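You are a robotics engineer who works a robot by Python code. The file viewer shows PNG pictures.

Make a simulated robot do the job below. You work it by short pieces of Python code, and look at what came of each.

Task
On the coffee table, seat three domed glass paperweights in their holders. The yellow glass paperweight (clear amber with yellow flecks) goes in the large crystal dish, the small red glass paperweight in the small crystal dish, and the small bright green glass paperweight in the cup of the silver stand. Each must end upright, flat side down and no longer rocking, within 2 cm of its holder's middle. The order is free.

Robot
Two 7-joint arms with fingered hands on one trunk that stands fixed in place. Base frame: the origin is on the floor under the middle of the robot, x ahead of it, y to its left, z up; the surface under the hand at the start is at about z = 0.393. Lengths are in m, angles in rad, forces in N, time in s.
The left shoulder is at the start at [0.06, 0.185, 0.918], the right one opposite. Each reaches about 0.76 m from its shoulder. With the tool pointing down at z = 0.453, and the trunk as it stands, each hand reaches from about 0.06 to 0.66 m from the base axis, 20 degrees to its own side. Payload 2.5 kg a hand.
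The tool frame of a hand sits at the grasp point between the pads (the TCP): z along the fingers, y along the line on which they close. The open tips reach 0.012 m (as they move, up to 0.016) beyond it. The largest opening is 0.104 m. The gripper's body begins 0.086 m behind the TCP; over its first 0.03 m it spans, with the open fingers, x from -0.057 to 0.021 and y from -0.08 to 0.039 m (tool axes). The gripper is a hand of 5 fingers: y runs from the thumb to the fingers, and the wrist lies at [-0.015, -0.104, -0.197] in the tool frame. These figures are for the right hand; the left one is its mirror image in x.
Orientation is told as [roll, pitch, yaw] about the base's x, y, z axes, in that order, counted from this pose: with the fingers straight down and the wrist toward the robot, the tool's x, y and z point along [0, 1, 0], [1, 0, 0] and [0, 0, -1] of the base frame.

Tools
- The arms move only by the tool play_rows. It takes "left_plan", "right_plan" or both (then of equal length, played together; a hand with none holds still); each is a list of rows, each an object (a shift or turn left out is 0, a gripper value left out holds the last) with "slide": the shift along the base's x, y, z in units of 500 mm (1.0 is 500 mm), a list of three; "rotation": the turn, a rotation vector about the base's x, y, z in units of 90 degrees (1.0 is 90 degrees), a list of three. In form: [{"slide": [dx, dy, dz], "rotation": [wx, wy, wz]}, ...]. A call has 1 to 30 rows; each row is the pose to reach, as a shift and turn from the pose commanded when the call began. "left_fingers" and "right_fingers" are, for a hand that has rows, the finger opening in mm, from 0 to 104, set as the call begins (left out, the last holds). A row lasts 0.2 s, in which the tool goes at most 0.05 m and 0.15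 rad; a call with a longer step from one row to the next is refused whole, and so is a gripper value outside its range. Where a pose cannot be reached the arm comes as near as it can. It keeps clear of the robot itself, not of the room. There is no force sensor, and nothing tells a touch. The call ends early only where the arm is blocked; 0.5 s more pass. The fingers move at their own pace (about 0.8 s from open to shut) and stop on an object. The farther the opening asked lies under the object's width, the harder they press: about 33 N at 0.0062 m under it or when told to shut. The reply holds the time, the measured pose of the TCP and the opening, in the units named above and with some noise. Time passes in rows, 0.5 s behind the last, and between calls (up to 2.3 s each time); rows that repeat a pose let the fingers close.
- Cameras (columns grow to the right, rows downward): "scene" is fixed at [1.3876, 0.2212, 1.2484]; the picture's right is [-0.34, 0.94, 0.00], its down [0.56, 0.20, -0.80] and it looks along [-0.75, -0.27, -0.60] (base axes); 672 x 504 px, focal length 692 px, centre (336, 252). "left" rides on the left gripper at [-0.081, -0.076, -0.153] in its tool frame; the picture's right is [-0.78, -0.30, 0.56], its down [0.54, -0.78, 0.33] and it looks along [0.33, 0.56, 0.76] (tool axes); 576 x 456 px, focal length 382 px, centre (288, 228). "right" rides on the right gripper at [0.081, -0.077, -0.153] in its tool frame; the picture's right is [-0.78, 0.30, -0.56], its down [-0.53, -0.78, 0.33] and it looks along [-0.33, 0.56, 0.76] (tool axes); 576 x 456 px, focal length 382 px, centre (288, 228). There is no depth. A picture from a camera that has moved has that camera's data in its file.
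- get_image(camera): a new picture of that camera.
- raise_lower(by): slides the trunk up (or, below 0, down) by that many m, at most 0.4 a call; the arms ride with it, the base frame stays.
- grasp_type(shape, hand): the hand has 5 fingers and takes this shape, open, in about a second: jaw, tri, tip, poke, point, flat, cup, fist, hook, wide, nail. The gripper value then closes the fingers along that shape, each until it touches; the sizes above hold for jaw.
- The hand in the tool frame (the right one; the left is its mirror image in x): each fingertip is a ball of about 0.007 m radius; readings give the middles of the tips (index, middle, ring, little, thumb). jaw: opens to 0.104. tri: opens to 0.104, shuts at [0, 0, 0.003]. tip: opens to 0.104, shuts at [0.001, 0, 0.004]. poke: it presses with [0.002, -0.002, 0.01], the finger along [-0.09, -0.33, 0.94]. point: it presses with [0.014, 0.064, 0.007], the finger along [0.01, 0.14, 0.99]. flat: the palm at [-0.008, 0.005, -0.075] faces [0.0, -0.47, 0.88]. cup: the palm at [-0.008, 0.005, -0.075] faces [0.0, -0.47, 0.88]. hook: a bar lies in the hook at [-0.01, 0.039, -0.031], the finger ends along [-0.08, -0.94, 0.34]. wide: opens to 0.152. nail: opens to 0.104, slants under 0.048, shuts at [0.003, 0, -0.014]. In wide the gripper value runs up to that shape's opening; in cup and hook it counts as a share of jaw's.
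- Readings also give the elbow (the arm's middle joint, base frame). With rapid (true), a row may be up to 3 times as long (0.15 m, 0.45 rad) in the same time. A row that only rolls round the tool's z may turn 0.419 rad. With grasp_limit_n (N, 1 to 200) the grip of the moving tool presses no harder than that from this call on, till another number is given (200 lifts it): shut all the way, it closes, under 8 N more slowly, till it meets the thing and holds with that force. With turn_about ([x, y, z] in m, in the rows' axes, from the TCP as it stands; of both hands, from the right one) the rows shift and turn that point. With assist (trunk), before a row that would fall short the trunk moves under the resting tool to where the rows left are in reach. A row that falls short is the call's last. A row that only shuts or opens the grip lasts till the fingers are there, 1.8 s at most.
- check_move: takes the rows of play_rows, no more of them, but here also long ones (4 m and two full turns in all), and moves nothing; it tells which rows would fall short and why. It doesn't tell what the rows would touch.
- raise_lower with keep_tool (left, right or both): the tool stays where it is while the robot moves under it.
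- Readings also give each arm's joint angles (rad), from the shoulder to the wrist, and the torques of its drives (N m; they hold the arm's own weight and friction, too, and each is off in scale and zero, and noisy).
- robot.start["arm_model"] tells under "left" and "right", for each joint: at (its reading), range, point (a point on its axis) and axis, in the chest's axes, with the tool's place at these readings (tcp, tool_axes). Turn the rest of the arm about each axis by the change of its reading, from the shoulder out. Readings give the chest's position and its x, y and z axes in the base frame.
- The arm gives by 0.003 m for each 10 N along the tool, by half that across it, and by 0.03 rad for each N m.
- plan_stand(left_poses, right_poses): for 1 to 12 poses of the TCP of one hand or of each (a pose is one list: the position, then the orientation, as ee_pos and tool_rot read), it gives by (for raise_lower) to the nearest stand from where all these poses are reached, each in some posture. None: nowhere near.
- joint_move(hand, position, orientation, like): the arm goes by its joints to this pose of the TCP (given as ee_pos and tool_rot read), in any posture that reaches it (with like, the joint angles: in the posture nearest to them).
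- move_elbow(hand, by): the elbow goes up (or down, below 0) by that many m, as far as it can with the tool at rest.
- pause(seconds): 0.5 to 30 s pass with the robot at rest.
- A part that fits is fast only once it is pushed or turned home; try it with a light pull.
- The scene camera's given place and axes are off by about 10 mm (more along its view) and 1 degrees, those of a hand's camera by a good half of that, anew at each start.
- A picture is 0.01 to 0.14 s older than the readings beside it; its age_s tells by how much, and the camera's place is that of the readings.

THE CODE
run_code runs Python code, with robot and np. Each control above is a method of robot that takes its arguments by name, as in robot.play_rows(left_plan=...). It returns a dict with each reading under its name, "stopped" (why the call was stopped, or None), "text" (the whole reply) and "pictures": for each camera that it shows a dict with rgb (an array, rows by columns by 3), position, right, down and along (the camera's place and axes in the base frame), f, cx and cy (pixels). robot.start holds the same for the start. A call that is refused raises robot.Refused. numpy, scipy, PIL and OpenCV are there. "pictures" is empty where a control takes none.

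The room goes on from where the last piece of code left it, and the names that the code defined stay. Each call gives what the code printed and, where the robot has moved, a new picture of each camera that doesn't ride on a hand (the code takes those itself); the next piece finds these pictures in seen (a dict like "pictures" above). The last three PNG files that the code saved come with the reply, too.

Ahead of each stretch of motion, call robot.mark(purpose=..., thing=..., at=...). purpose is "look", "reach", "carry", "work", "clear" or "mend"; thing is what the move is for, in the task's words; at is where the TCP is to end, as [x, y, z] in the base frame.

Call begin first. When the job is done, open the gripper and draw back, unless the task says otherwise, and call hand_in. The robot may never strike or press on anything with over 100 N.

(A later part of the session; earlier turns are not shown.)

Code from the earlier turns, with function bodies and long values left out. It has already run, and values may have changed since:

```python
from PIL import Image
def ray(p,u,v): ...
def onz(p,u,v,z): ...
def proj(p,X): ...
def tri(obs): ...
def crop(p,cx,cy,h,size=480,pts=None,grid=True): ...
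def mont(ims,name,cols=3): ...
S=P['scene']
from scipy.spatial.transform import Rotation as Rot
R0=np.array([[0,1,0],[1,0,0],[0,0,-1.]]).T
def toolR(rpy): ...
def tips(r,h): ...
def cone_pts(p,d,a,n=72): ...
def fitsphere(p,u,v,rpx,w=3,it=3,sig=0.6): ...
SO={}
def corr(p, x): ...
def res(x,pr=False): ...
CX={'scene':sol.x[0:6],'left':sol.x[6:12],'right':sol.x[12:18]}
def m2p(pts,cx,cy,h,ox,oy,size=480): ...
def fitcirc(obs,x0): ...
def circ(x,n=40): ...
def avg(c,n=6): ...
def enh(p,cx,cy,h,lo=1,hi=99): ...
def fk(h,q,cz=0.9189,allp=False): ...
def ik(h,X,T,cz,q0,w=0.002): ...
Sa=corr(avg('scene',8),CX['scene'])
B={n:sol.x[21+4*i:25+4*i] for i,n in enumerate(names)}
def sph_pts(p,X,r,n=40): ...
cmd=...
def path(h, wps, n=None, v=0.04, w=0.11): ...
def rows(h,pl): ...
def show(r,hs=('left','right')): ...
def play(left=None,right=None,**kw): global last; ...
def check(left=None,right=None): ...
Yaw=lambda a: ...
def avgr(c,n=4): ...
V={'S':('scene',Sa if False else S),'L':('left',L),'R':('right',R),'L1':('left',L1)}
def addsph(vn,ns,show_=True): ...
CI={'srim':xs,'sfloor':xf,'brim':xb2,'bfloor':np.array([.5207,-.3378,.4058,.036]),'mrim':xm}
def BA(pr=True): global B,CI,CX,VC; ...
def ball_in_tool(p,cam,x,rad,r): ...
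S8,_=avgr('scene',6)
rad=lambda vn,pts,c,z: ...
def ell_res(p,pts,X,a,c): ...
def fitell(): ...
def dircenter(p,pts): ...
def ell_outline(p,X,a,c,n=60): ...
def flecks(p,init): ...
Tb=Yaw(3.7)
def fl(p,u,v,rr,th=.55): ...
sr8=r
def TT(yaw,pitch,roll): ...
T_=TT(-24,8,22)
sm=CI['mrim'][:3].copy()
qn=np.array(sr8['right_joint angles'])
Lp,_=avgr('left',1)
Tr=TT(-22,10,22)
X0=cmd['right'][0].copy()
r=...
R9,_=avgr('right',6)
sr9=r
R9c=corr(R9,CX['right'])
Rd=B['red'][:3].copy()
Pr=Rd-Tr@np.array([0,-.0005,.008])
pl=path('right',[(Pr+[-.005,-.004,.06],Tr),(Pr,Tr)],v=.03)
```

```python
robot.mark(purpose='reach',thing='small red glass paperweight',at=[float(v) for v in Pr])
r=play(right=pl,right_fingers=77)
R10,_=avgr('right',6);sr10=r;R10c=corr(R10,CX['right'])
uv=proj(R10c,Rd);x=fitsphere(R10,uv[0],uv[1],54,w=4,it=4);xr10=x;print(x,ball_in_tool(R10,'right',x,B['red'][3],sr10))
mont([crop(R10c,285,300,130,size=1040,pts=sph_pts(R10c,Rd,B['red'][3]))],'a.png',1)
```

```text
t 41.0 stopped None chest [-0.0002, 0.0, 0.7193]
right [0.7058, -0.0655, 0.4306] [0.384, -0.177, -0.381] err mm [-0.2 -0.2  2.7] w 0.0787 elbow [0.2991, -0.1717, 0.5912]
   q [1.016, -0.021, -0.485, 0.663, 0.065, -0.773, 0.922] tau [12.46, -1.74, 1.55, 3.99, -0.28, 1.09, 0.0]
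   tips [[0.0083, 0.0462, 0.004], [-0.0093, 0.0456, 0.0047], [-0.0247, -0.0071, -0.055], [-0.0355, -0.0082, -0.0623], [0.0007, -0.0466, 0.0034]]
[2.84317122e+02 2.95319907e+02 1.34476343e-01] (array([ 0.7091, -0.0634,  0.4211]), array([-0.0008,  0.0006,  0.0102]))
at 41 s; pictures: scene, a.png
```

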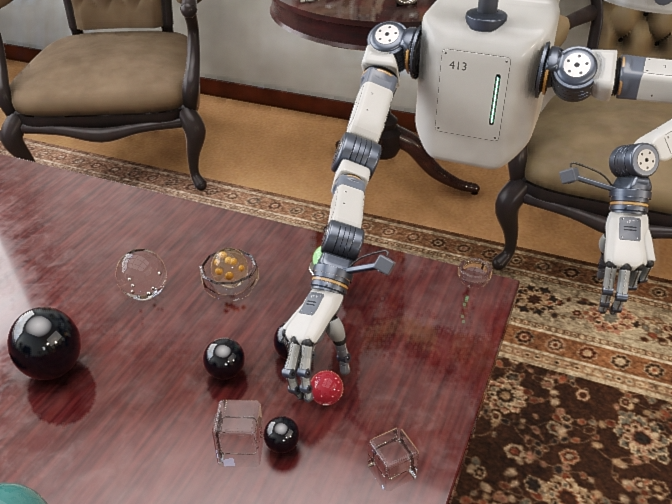

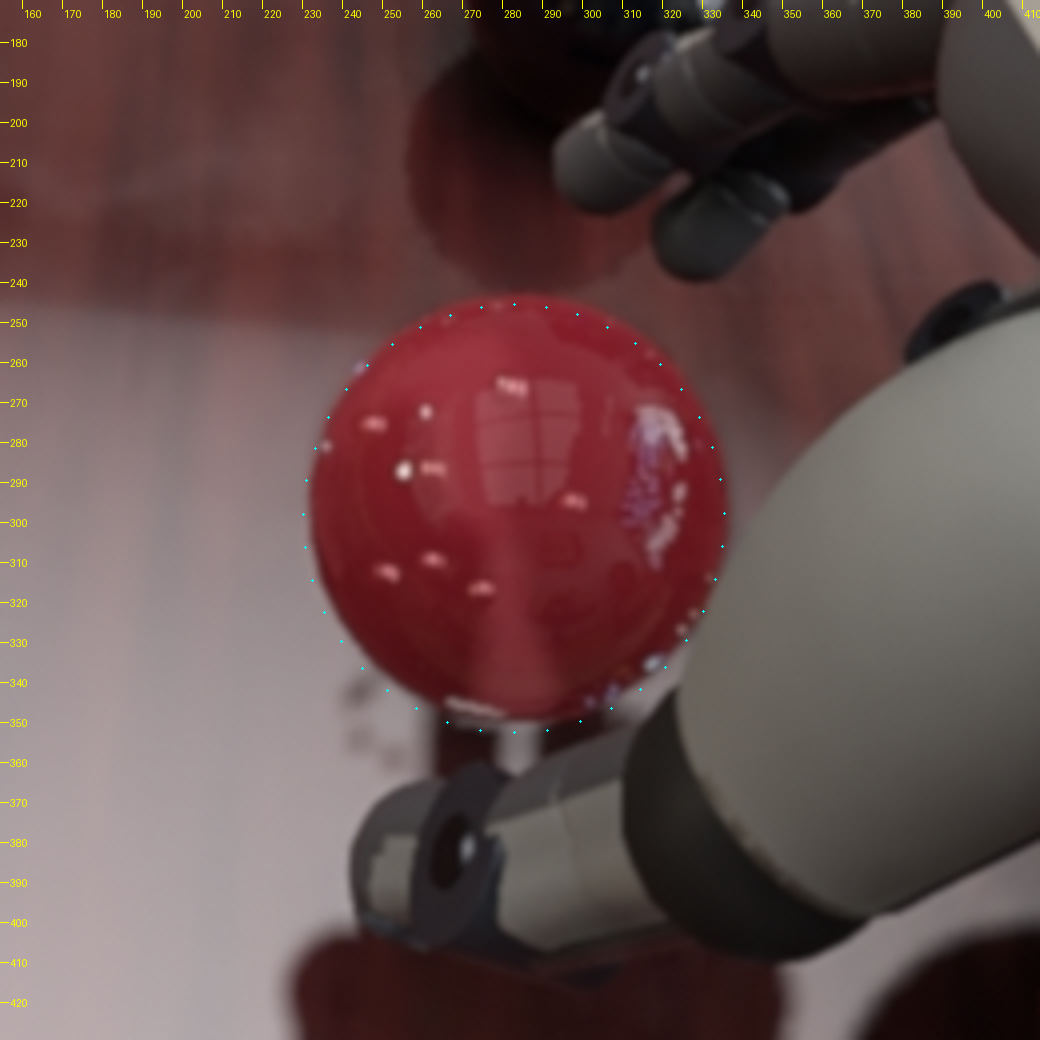

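```python
Pr2=cmd['right'][0]+Tr@np.array([0,.001,0])+[0,0,-.0027]
r=play(right=[(Pr2,Tr)]*5,right_fingers=0,grasp_limit_n=14)
R11,_=avgr('right',6);sr11=r;R11c=corr(R11,CX['right'])
x=fitsphere(R11,286,298,54,w=4,it=4);xr11=x;print(x,ball_in_tool(R11,'right',x,B['red'][3],sr11))
mont([crop(R10,285,300,100,size=780),crop(R11,285,300,100,size=780,pts=cone_pts(R11,ray(R11,x[0],x[1]),x[2],36))],'a.png',2)
```

```text
t 42.4 stopped None chest [-0.0002, 0.0, 0.7193]
right [0.7068, -0.0659, 0.4275] [0.385, -0.175, -0.38] err mm [-0.1 -0.2  2.1] w 0.0452 elbow [0.2997, -0.1671, 0.5935]
   q [1.023, -0.026, -0.485, 0.639, 0.065, -0.757, 0.923] tau [12.38, -1.47, 1.25, 4.06, -0.2, 0.96, -0.01]
   tips [[0.0088, 0.0281, 0.0035], [-0.0092, 0.0286, 0.0049], [-0.0247, -0.0071, -0.055], [-0.0355, -0.0082, -0.0623], [0.0002, -0.0335, 0.0036]]
[2.84613255e+02 2.95046935e+02 1.35803902e-01] (array([ 0.7093, -0.0619,  0.4203]), array([ 0.0016, -0.0004,  0.0084]))
at 42 s; pictures: scene, a.png
```

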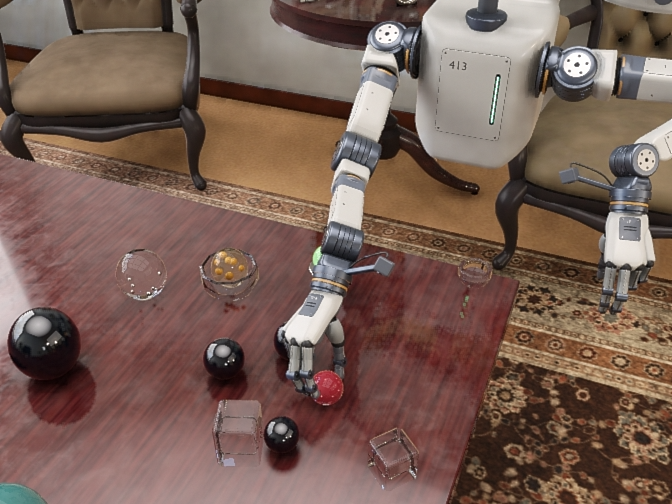

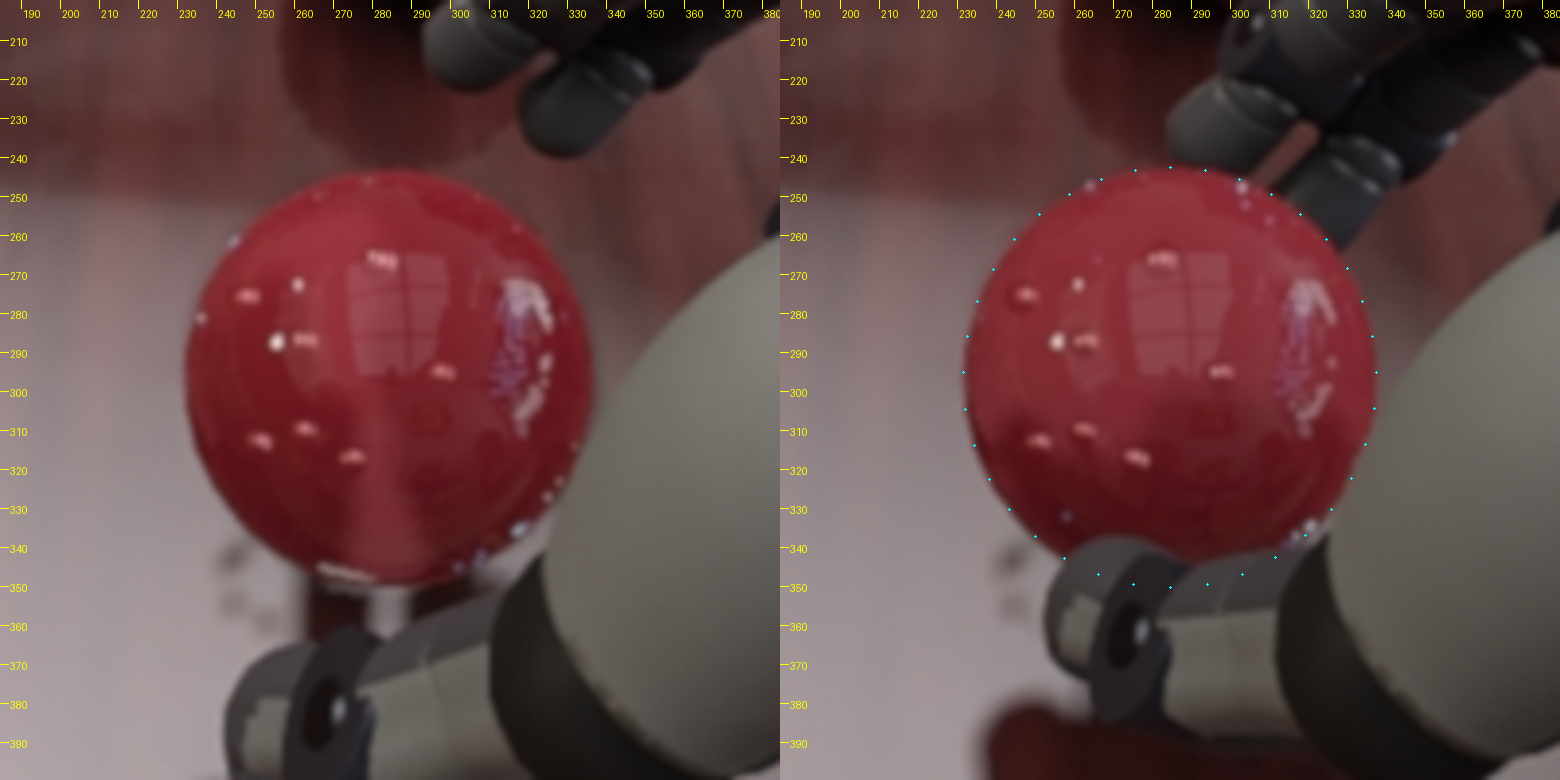

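```python
sm=CI['mrim'][:3].copy();offr=np.array([.0008,-.0005,.0095])
def carry(yend):
    Te=TT(yend,10,22);X0=cmd['right'][0]
    Pe=np.array([sm[0],sm[1],.462])-Te@offr
    return path('right',[(X0+[-.006,.003,.03],Tr),(np.array([.62,0,.492]),TT(-22+.2*(yend+22),10,22)),(np.array([.45,.065,.495]),TT(-22+.68*(yend+22),10,22)),(Pe,Te)],v=.036),Te,Pe
def segd(P_,a,b):
    t=np.clip((P_-a)@(b-a)/((b-a)@(b-a)),0,1);return np.linalg.norm(P_-a-t*(b-a))
for yend in [15,30,45]:
    pl,Te,Pe=carry(yend);q=np.array(sr11['right_joint angles']);dm=9
    for X,T in pl:
        q,e1,e2=ik('right',X,T,.7193,q);_,_,pts,_=fk('right',q,.7193,True);dm=min(dm,segd(np.array([.4645,-.16,.473]),pts[3],pts[5]))
    print(yend,len(pl),q.round(2),'elbow',pts[3].round(3),'wrist',pts[5].round(3),'min dist forearm-green',round(dm,3))
    check(right=pl+[(Pe+[0,0,-.03],Te)])
print(max(np.degrees(np.arccos(np.clip((T@Tr.T)[2,2],-1,1))) for X,T in pl))
```

```text
15 16 [ 0.28  0.2  -0.92  2.35  0.04 -1.5   0.9 ] elbow [ 0.145 -0.223  0.465] wrist [ 0.224 -0.034  0.627] min dist forearm-green 0.122
every row is in reach
right fingertips at the last pose, as now bent (base frame): [[0.355, 0.102, 0.447], [0.36, 0.087, 0.439], [0.328, 0.04, 0.482], [0.33, 0.027, 0.484], [0.299, 0.078, 0.434]]
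30 16 [ 0.34  0.28 -0.81  2.3   0.4  -1.38  0.66] elbow [ 0.16  -0.245  0.475] wrist [ 0.259 -0.058  0.627] min dist forearm-green 0.122
every row is in reach
right fingertips at the last pose, as now bent (base frame): [[0.351, 0.108, 0.447], [0.36, 0.095, 0.439], [0.341, 0.041, 0.482], [0.347, 0.029, 0.484], [0.303, 0.071, 0.434]]
45 16 [ 0.42  0.32 -0.74  2.18  0.74 -1.31  0.39] elbow [ 0.181 -0.256  0.488] wrist [ 0.3   -0.071  0.627] min dist forearm-green 0.123
every row is in reach
right fingertips at the last pose, as now bent (base frame): [[0.345, 0.113, 0.447], [0.358, 0.102, 0.439], [0.354, 0.045, 0.482], [0.362, 0.035, 0.484], [0.309, 0.064, 0.434]]
1.2074182697257333e-06
at 42 s; pictures: scene
```

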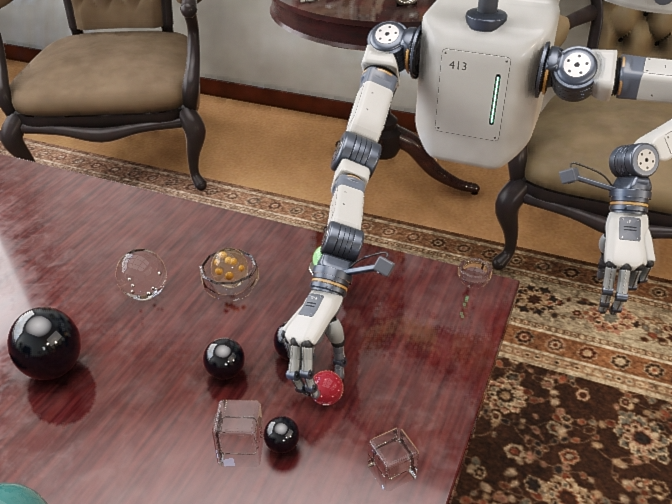

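```python
pl,Te,Pe=carry(38);print(np.array([p[0] for p in pl]).round(3))
robot.mark(purpose='carry',thing='small red glass paperweight',at=[float(Pe[0]),float(Pe[1]),float(Pe[2]-.027)])
r=play(right=pl)
R12,_=avgr('right',8);sr12=r;R12c=corr(R12,CX['right'])
x=fitsphere(R12,284,296,53,w=4,it=4);xr12=x;print(x,ball_in_tool(R12,'right',x,B['red'][3],sr12))
S12,_=avgr('scene',8);S12c=corr(S12,CX['scene'])
mont([crop(R12,275,320,100,size=780,pts=np.vstack([cone_pts(R12,ray(R12,x[0],x[1]),x[2],36),proj(R12c,circ(CI['mrim']))])),crop(S12c,475,260,35,size=780,pts=proj(S12c,circ(CI['mrim'])))],'a.png',2)
```

```text
[[ 0.706 -0.066  0.431]
 [ 0.703 -0.064  0.448]
 [ 0.688 -0.053  0.469]
 [ 0.664 -0.032  0.482]
 [ 0.638 -0.012  0.49 ]
 [ 0.609  0.006  0.492]
 [ 0.578  0.021  0.493]
 [ 0.546  0.035  0.494]
 [ 0.514  0.047  0.495]
 [ 0.481  0.057  0.495]
 [ 0.447  0.066  0.495]
 [ 0.414  0.073  0.492]
 [ 0.381  0.079  0.485]
 [ 0.353  0.083  0.477]
 [ 0.337  0.085  0.472]
 [ 0.332  0.086  0.47 ]]
t 46.1 stopped None chest [-0.0002, 0.0, 0.7193]
right [0.332, 0.0849, 0.4709] [0.385, -0.176, 0.661] err mm [ 0.3 -0.6  0.4] w 0.0384 elbow [0.1963, -0.2834, 0.5073]
   q [0.531, 0.428, -0.916, 2.243, 0.623, -1.222, 0.691] tau [6.21, -1.73, 3.98, 3.62, -0.23, 1.34, 0.07]
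   tips [[0.0088, 0.0252, 0.004], [-0.0072, 0.0251, 0.0034], [-0.0249, -0.0044, -0.0654], [-0.0373, -0.0058, -0.0698], [0.0005, -0.0313, 0.0035]]
[2.81239540e+02 2.97058204e+02 1.34039581e-01] (array([0.3294, 0.0896, 0.4607]), array([ 0.0011, -0.001 ,  0.0114]))
at 46 s; pictures: scene, a.png
```

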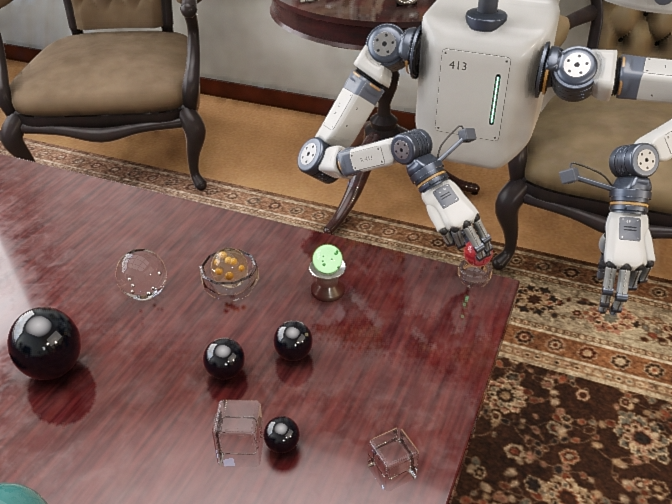

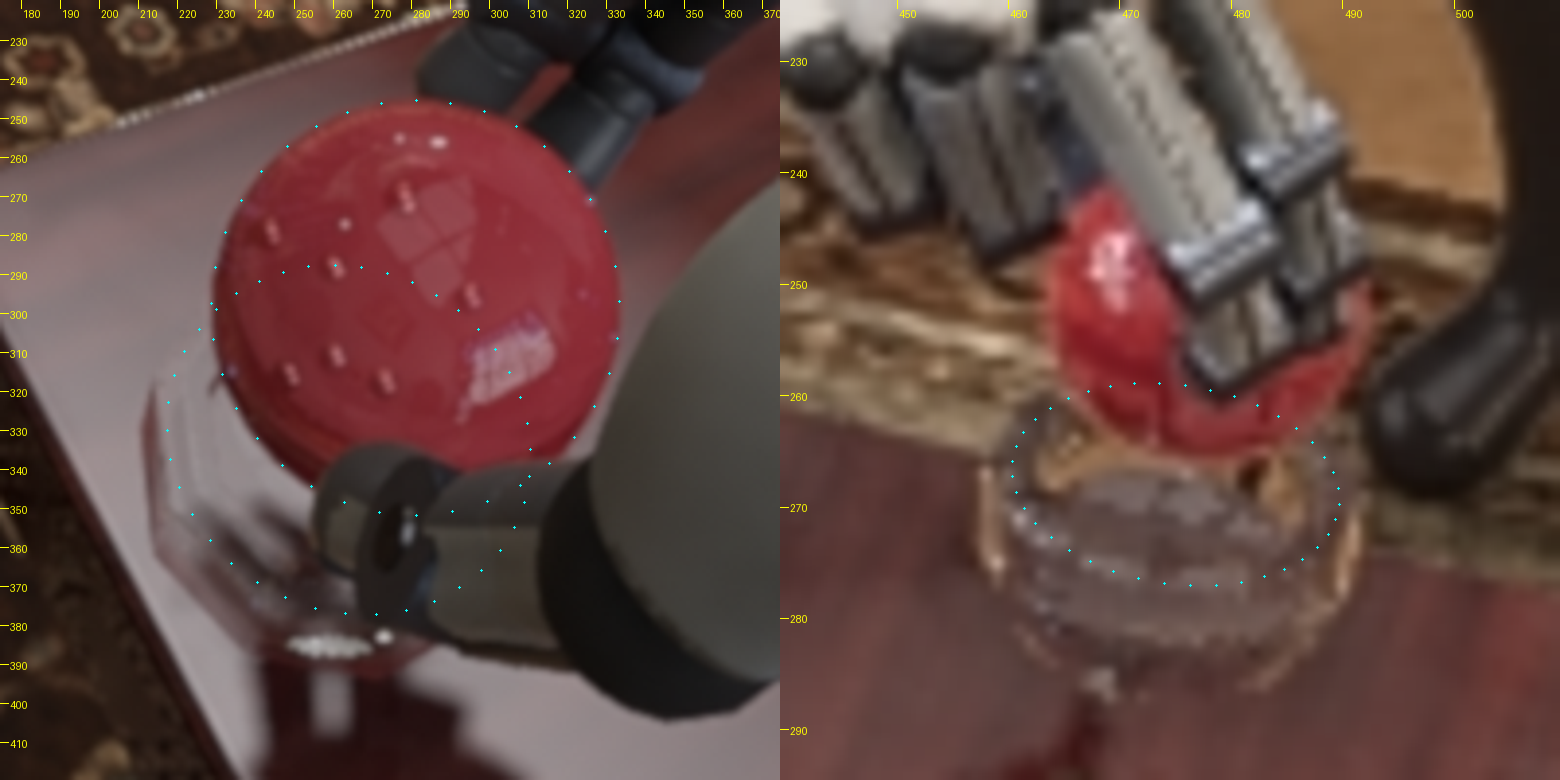

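```python
Xb=ball_in_tool(R12,'right',xr12,B['red'][3],sr12)[0]
print(proj(S12c,Xb),tri([(S12c,478,251.4),(R12c,xr12[0],xr12[1])]))
X0=cmd['right'][0].copy();Pd=X0+[.0005,0,-.0272]
r=play(right=[(X0+(Pd-X0)*f_,Te) for f_ in [.2,.48,.7,.84,.93,.98,1]])
R13,_=avgr('right',8);sr13=r;R13c=corr(R13,CX['right'])
x=fitsphere(R13,282,297,53,w=3,it=4);xr13=x;print(x,ball_in_tool(R13,'right',x,B['red'][3],sr13))
S13,_=avgr('scene',8);S13c=corr(S13,CX['scene'])
mont([crop(R13,275,320,100,size=780,pts=np.vstack([proj(R13c,circ(CI['mrim']))])),crop(S13c,475,260,35,size=780,pts=proj(S13c,circ(CI['mrim'])))],'a.png',2)
```

```text
[477.38430507 252.1777313 ] (array([0.32857836, 0.08978892, 0.4619408 ]), [array([-0.34081522,  0.02686774]), array([-0.84767668, -0.91487458])])
t 47.6 stopped None chest [-0.0003, -0.0001, 0.7194]
right [0.3327, 0.0855, 0.4486] [0.387, -0.182, 0.661] err mm [ 0.5 -0.   5.3] w 0.0384 elbow [0.1881, -0.2853, 0.501]
   q [0.482, 0.445, -0.935, 2.201, 0.593, -1.138, 0.654] tau [3.44, -0.16, 1.54, 1.67, -0.12, 0.23, -0.07]
   tips [[0.0088, 0.0252, 0.004], [-0.0072, 0.0251, 0.0034], [-0.0249, -0.0044, -0.0654], [-0.0373, -0.0058, -0.0698], [0.0016, -0.0315, 0.0038]]
[2.80463012e+02 2.96101402e+02 1.34932303e-01] (array([0.3288, 0.0895, 0.4395]), array([ 0.0018, -0.0023,  0.0103]))
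at 48 s; pictures: scene, a.png
```

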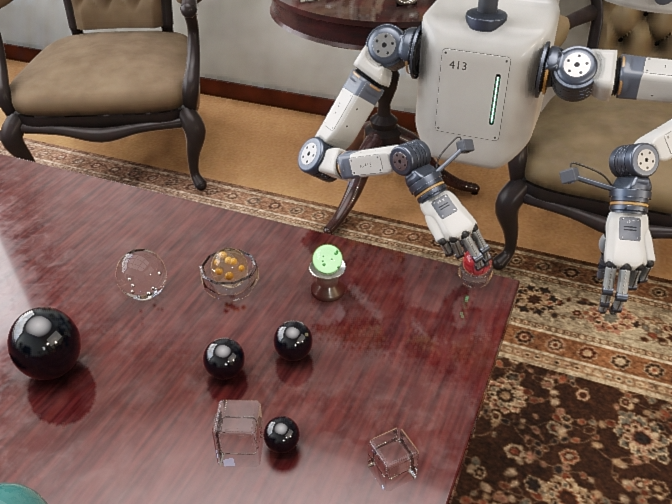

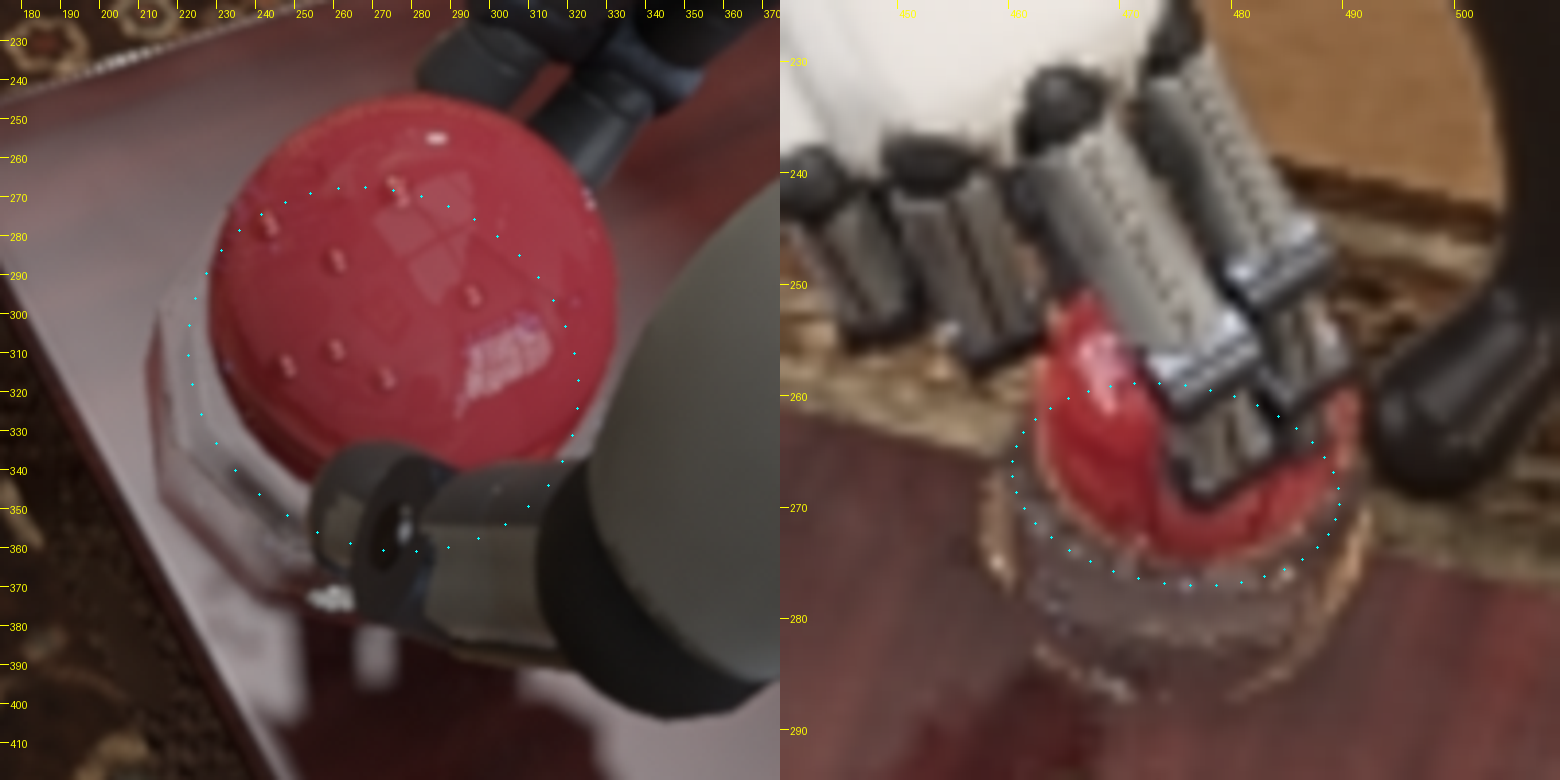

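```python
mont([crop(enh(S8,475,272,20),475,268,24,size=720),crop(enh(S13,475,272,20),475,268,24,size=720)],'a.png',2)
mont([crop(enh(R12,235,345,30),260,330,70,size=770),crop(enh(R13,235,335,30),260,330,70,size=770)],'b.png',2)
Lq,_=avgr('left',6);Lqc=corr(Lq,CX['left']);print('left cam',proj(Lqc,[.33,.09,.43]))
m=CI['mrim']
for z in [.4234,.43,.435,.4395]: print(z,proj(S13c,[m[0],m[1],z]).round(1),proj(R13c,[m[0],m[1],z]).round(1))
print(tri([(S13c,476.8,260.7),(R13c,xr13[0],xr13[1])]))
```

```text
left cam [1289.72025713  235.96625837]
0.4234 [474.9 267.8] [274.3 310.3]
0.43 [475.4 265.1] [277.3 304.3]
0.435 [475.7 263.1] [279.8 299.6]
0.4395 [475.9 261.2] [282.  295.1]
(array([0.32851168, 0.09007668, 0.43979087]), [array([-0.39202578,  0.03300194]), array([-0.99068861, -1.0598811 ])])
at 48 s; pictures: a.png, b.png
```

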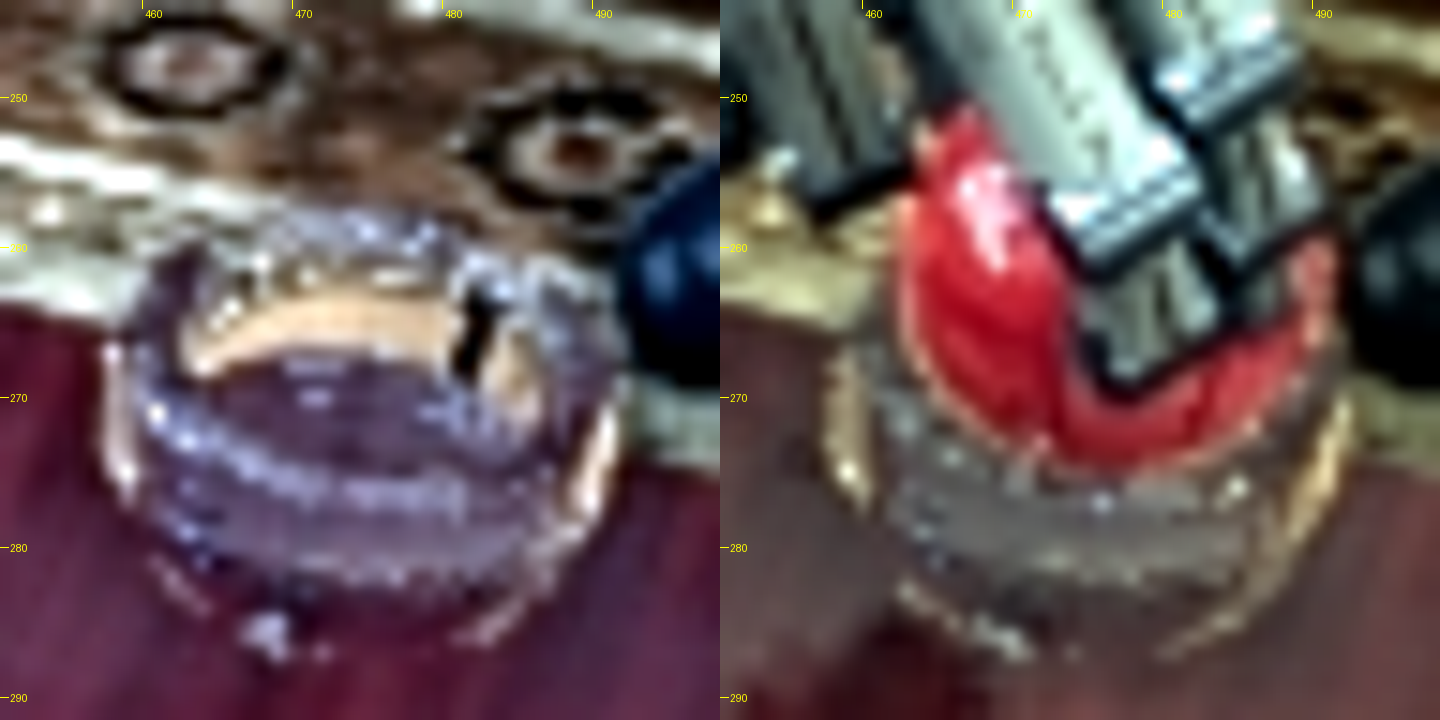

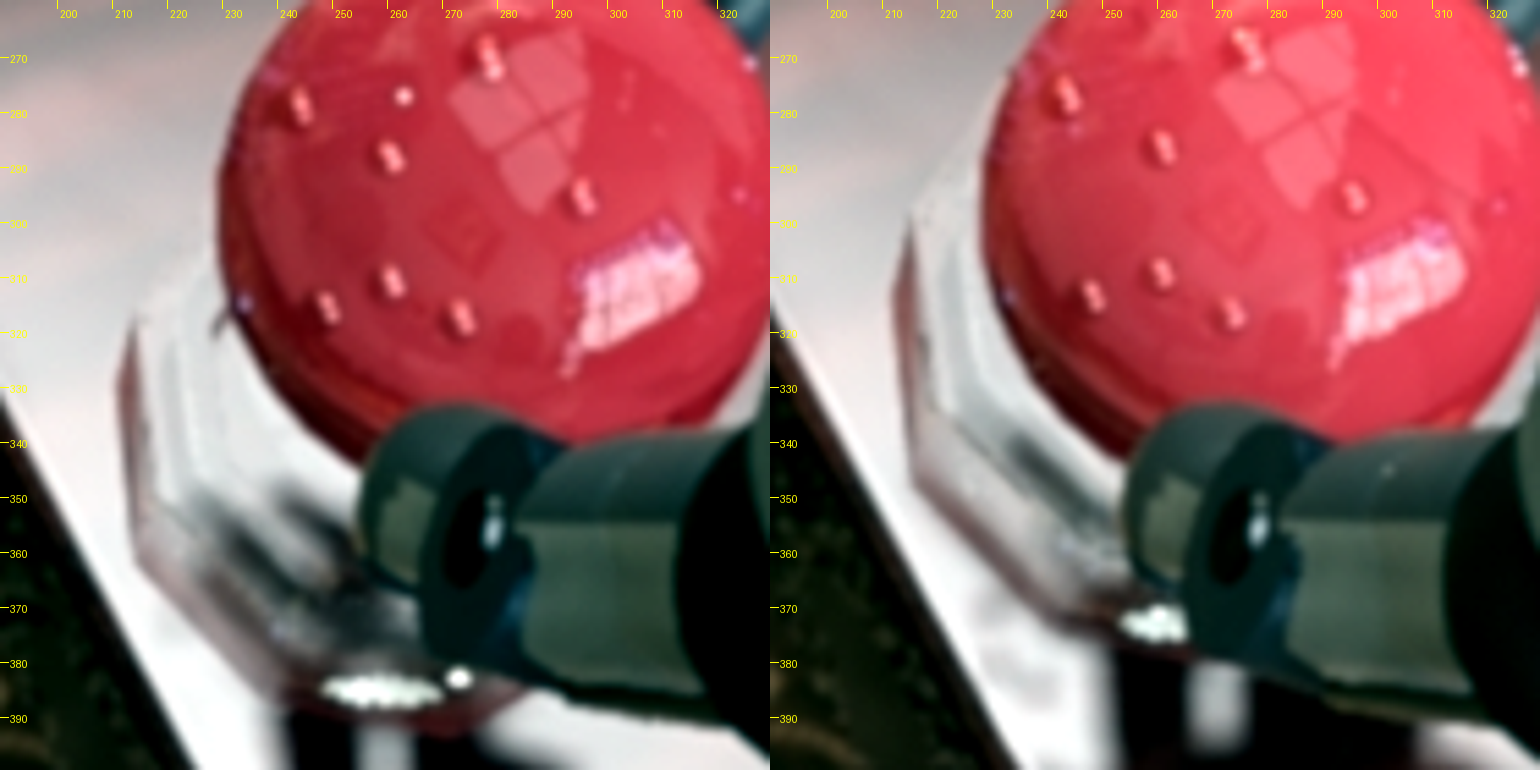

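```python
robot.mark(purpose='clear',thing='small red glass paperweight',at=[.33,.085,.53])
X0=cmd['right'][0].copy()
r=play(right=[(X0+[0,0,.0045],Te)]*3,right_fingers=68)
R14,_=avgr('right',8);sr14=r;R14c=corr(R14,CX['right'])
x=fitsphere(R14,281,297,53,w=4,it=4);xr14=x;print(x,ball_in_tool(R14,'right',x,B['red'][3],sr14))
mont([crop(R13,275,310,80,size=780),crop(R14,275,310,80,size=780,pts=cone_pts(R14,ray(R14,x[0],x[1]),x[2],36))],'a.png',2)
```

```text
t 48.7 stopped None chest [-0.0002, 0.0, 0.7193]
right [0.3326, 0.0853, 0.4484] [0.387, -0.176, 0.661] err mm [ 0.4 -0.2  0.6] w 0.0704 elbow [0.1895, -0.2866, 0.5022]
   q [0.487, 0.442, -0.937, 2.199, 0.593, -1.148, 0.658] tau [5.82, -2.06, 3.22, 3.27, -0.17, 1.09, -0.01]
   tips [[0.0077, 0.042, 0.0044], [-0.0075, 0.0412, 0.0043], [-0.0251, -0.0067, -0.0598], [-0.0367, -0.0078, -0.0644], [0.0, -0.0436, 0.0033]]
[2.80645671e+02 2.95451447e+02 1.35152703e-01] (array([0.3294, 0.0909, 0.4406]), array([ 0.0029, -0.0005,  0.0097]))
at 49 s; pictures: scene, a.png
```

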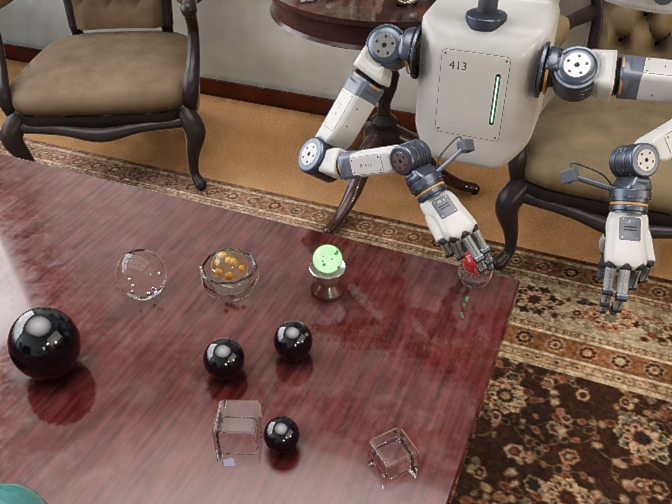

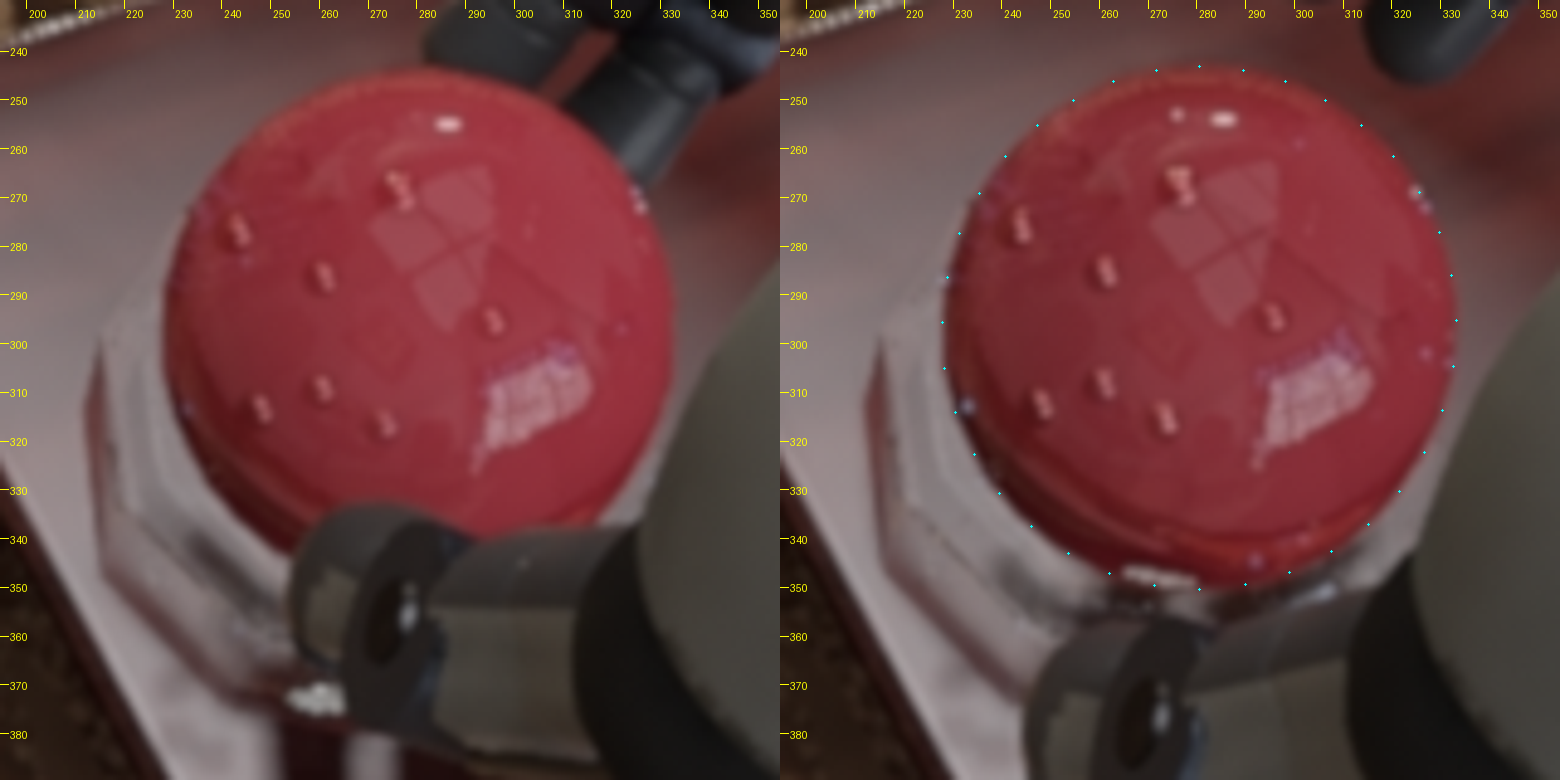

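```python
robot.mark(purpose='clear',thing='small red glass paperweight',at=[.333,.085,.648])
r=robot.raise_lower(by=.2)
for h in cmd: cmd[h][0]=cmd[h][0]+[0,0,.2]
show(r)
SF,_=avgr('scene',8);RF,_=avgr('right',6);SFc=corr(SF,CX['scene']);RFc=corr(RF,CX['right'])
mont([crop(SF,230,272,36),crop(SF,328,270,36),crop(SF,476,266,36),crop(Sa,243,225,36),crop(S,424,268,36),crop(S,326,387,36)],'a.png')
Image.fromarray(RF['rgb']).resize((1152,912),Image.LANCZOS).save('r.png')
diff=np.abs(SF['rgb'].astype(int)-Sa['rgb']).max(2);Image.fromarray(np.clip(diff*4,0,255).astype(np.uint8)).resize((1008,756)).save('d.png')
```

```text
t 51.7 stopped None chest [0.0002, -0.0004, 0.9155]
left [0.3698, 0.3192, 0.6685] [0.003, 0.005, 0.207] err mm [-0.2 -0.8 -1.5] w 0.0767 elbow [0.058, 0.4591, 0.9323]
   q [0.799, 1.682, -1.061, 2.325, 0.853, -0.979, 1.136] tau [4.47, 4.95, 4.95, 0.28, -0.4, 0.25, 0.04]
   tips [[-0.0089, 0.0451, 0.0045], [0.0089, 0.045, 0.0035], [0.0254, -0.0072, -0.0557], [0.0358, -0.0082, -0.0615], [-0.0003, -0.046, 0.0028]]
right [0.3335, 0.0856, 0.6486] [0.387, -0.176, 0.661] err mm [1.3 0.1 0.8] w 0.068 elbow [0.1907, -0.287, 0.7042]
   q [0.501, 0.447, -0.946, 2.203, 0.597, -1.148, 0.67] tau [6.26, -2.14, 3.47, 3.48, -0.15, 1.01, 0.02]
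   tips [[0.0095, 0.0411, 0.0038], [-0.0075, 0.0412, 0.0043], [-0.0249, -0.0067, -0.055], [-0.036, -0.0078, -0.0624], [-0.0002, -0.0413, 0.0024]]
at 52 s; pictures: scene, a.png, r.png, d.png
```

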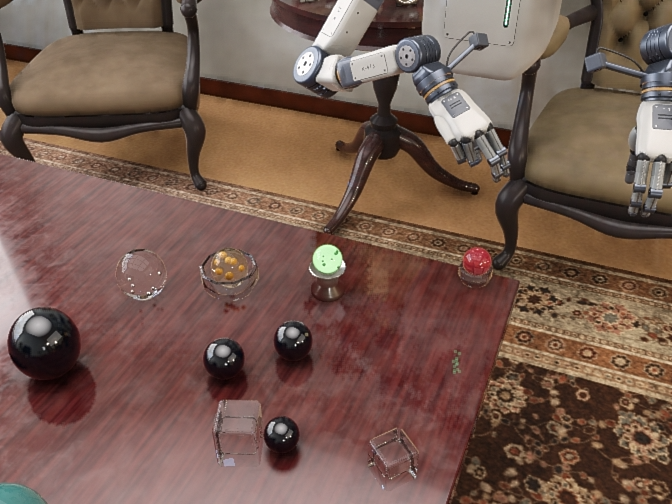

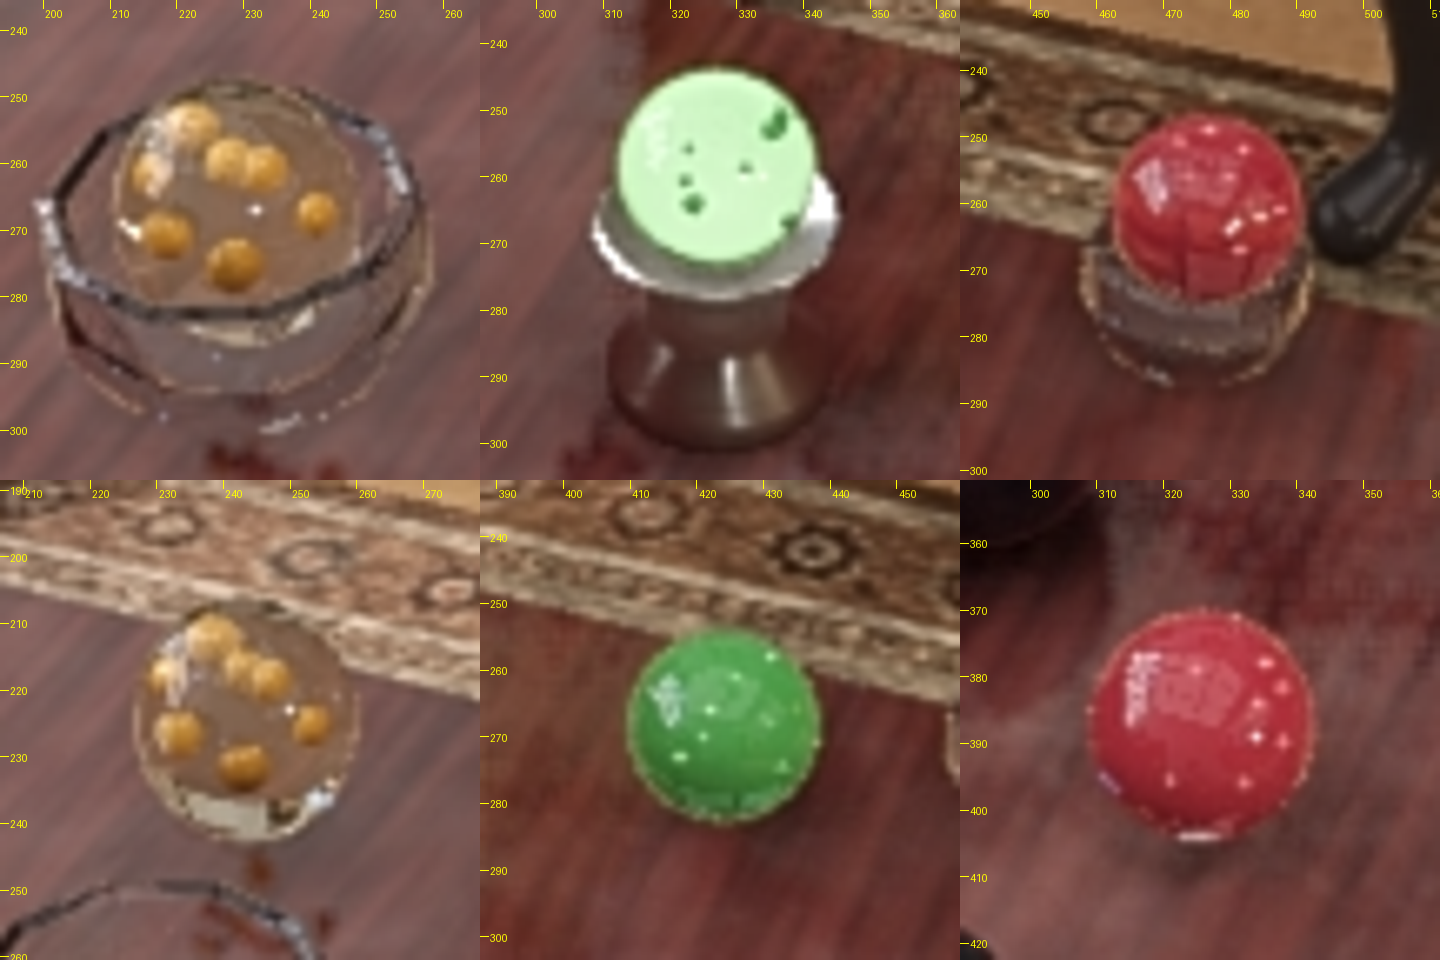

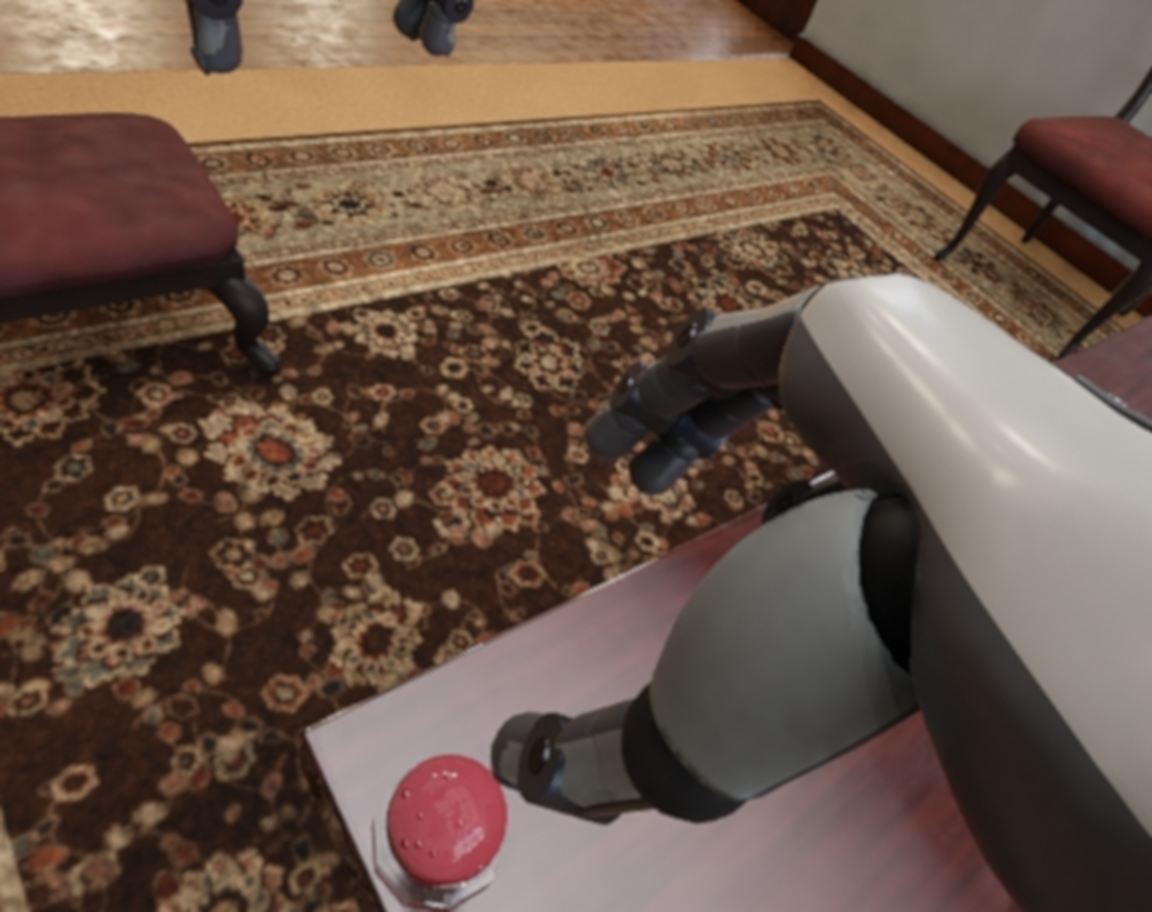

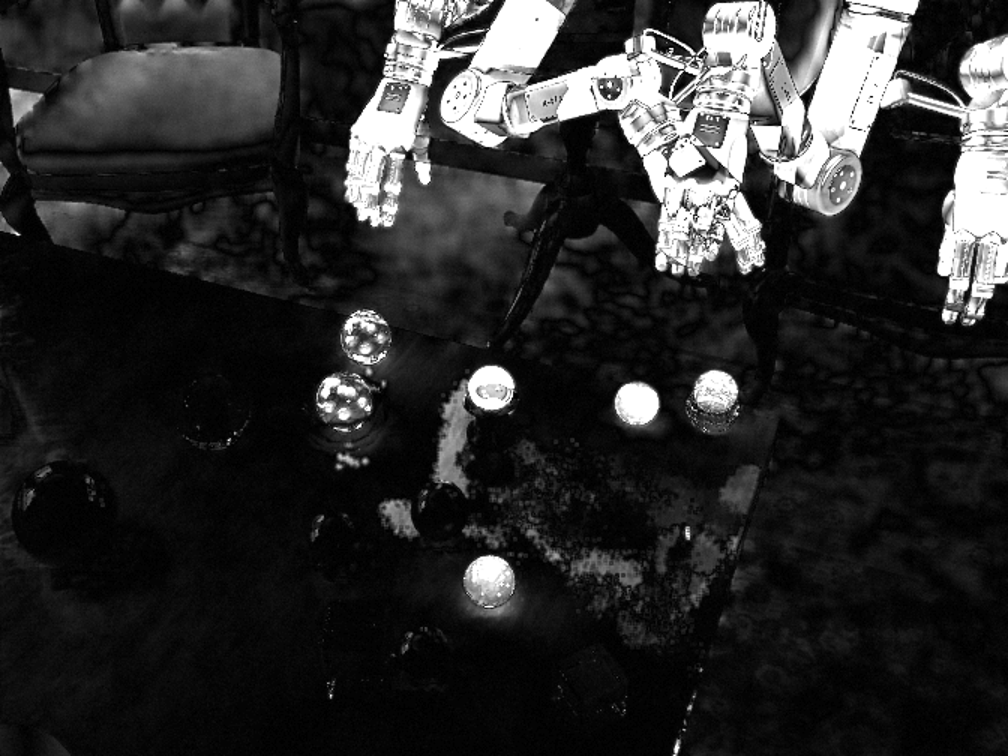

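```python
SG,_=avgr('scene',8);RG,_=avgr('right',6)
for n,(u,v) in dict(yellow=(229,266),green=(327,258),red=(476,260),table=(400,350)).items():
    sl=np.s_[v-12:v+12,u-12:u+12];print(n,'change since last picture',np.abs(SG['rgb'][sl].astype(int)-SF['rgb'][sl]).mean().round(2))
xs_=fitsphere(SG,476.6,260.6,14.2,w=1.5);xr_=fitsphere(RG,223,409.5,31,w=2)
Xr=tri([(corr(SG,CX['scene']),*xs_[:2]),(corr(RG,CX['right']),*xr_[:2])])[0];print('red',Xr.round(4),'offset mm',((Xr[:2]-CI['mrim'][:2])*1000).round(1))
xs_=fitsphere(SG,327,258.2,14.8,w=1.5);Xg=onz(corr(SG,CX['scene']),xs_[0],xs_[1],.472);print('green',Xg.round(4),'offset mm',((Xg[:2]-CI['sfloor'][:2])*1000).round(1))
Xy=onz(corr(SG,CX['scene']),229.2,267.3,.442);print('yellow',Xy.round(4),'offset mm',((Xy[:2]-CI['brim'][:2])*1000).round(1))
```

```text
yellow change since last picture 0.29
green change since last picture 0.31
red change since last picture 0.31
table change since last picture 0.31
red [0.3298 0.0899 0.4405] offset mm [-0.1  0.4]
green [ 0.463  -0.1604  0.472 ] offset mm [-1.3 -0.5]
yellow [ 0.5196 -0.3354  0.442 ] offset mm [-0.8  1.3]
at 52 s; pictures: none, as the robot has not moved
```

Request:
hand_in()

```text
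Handed in.
```

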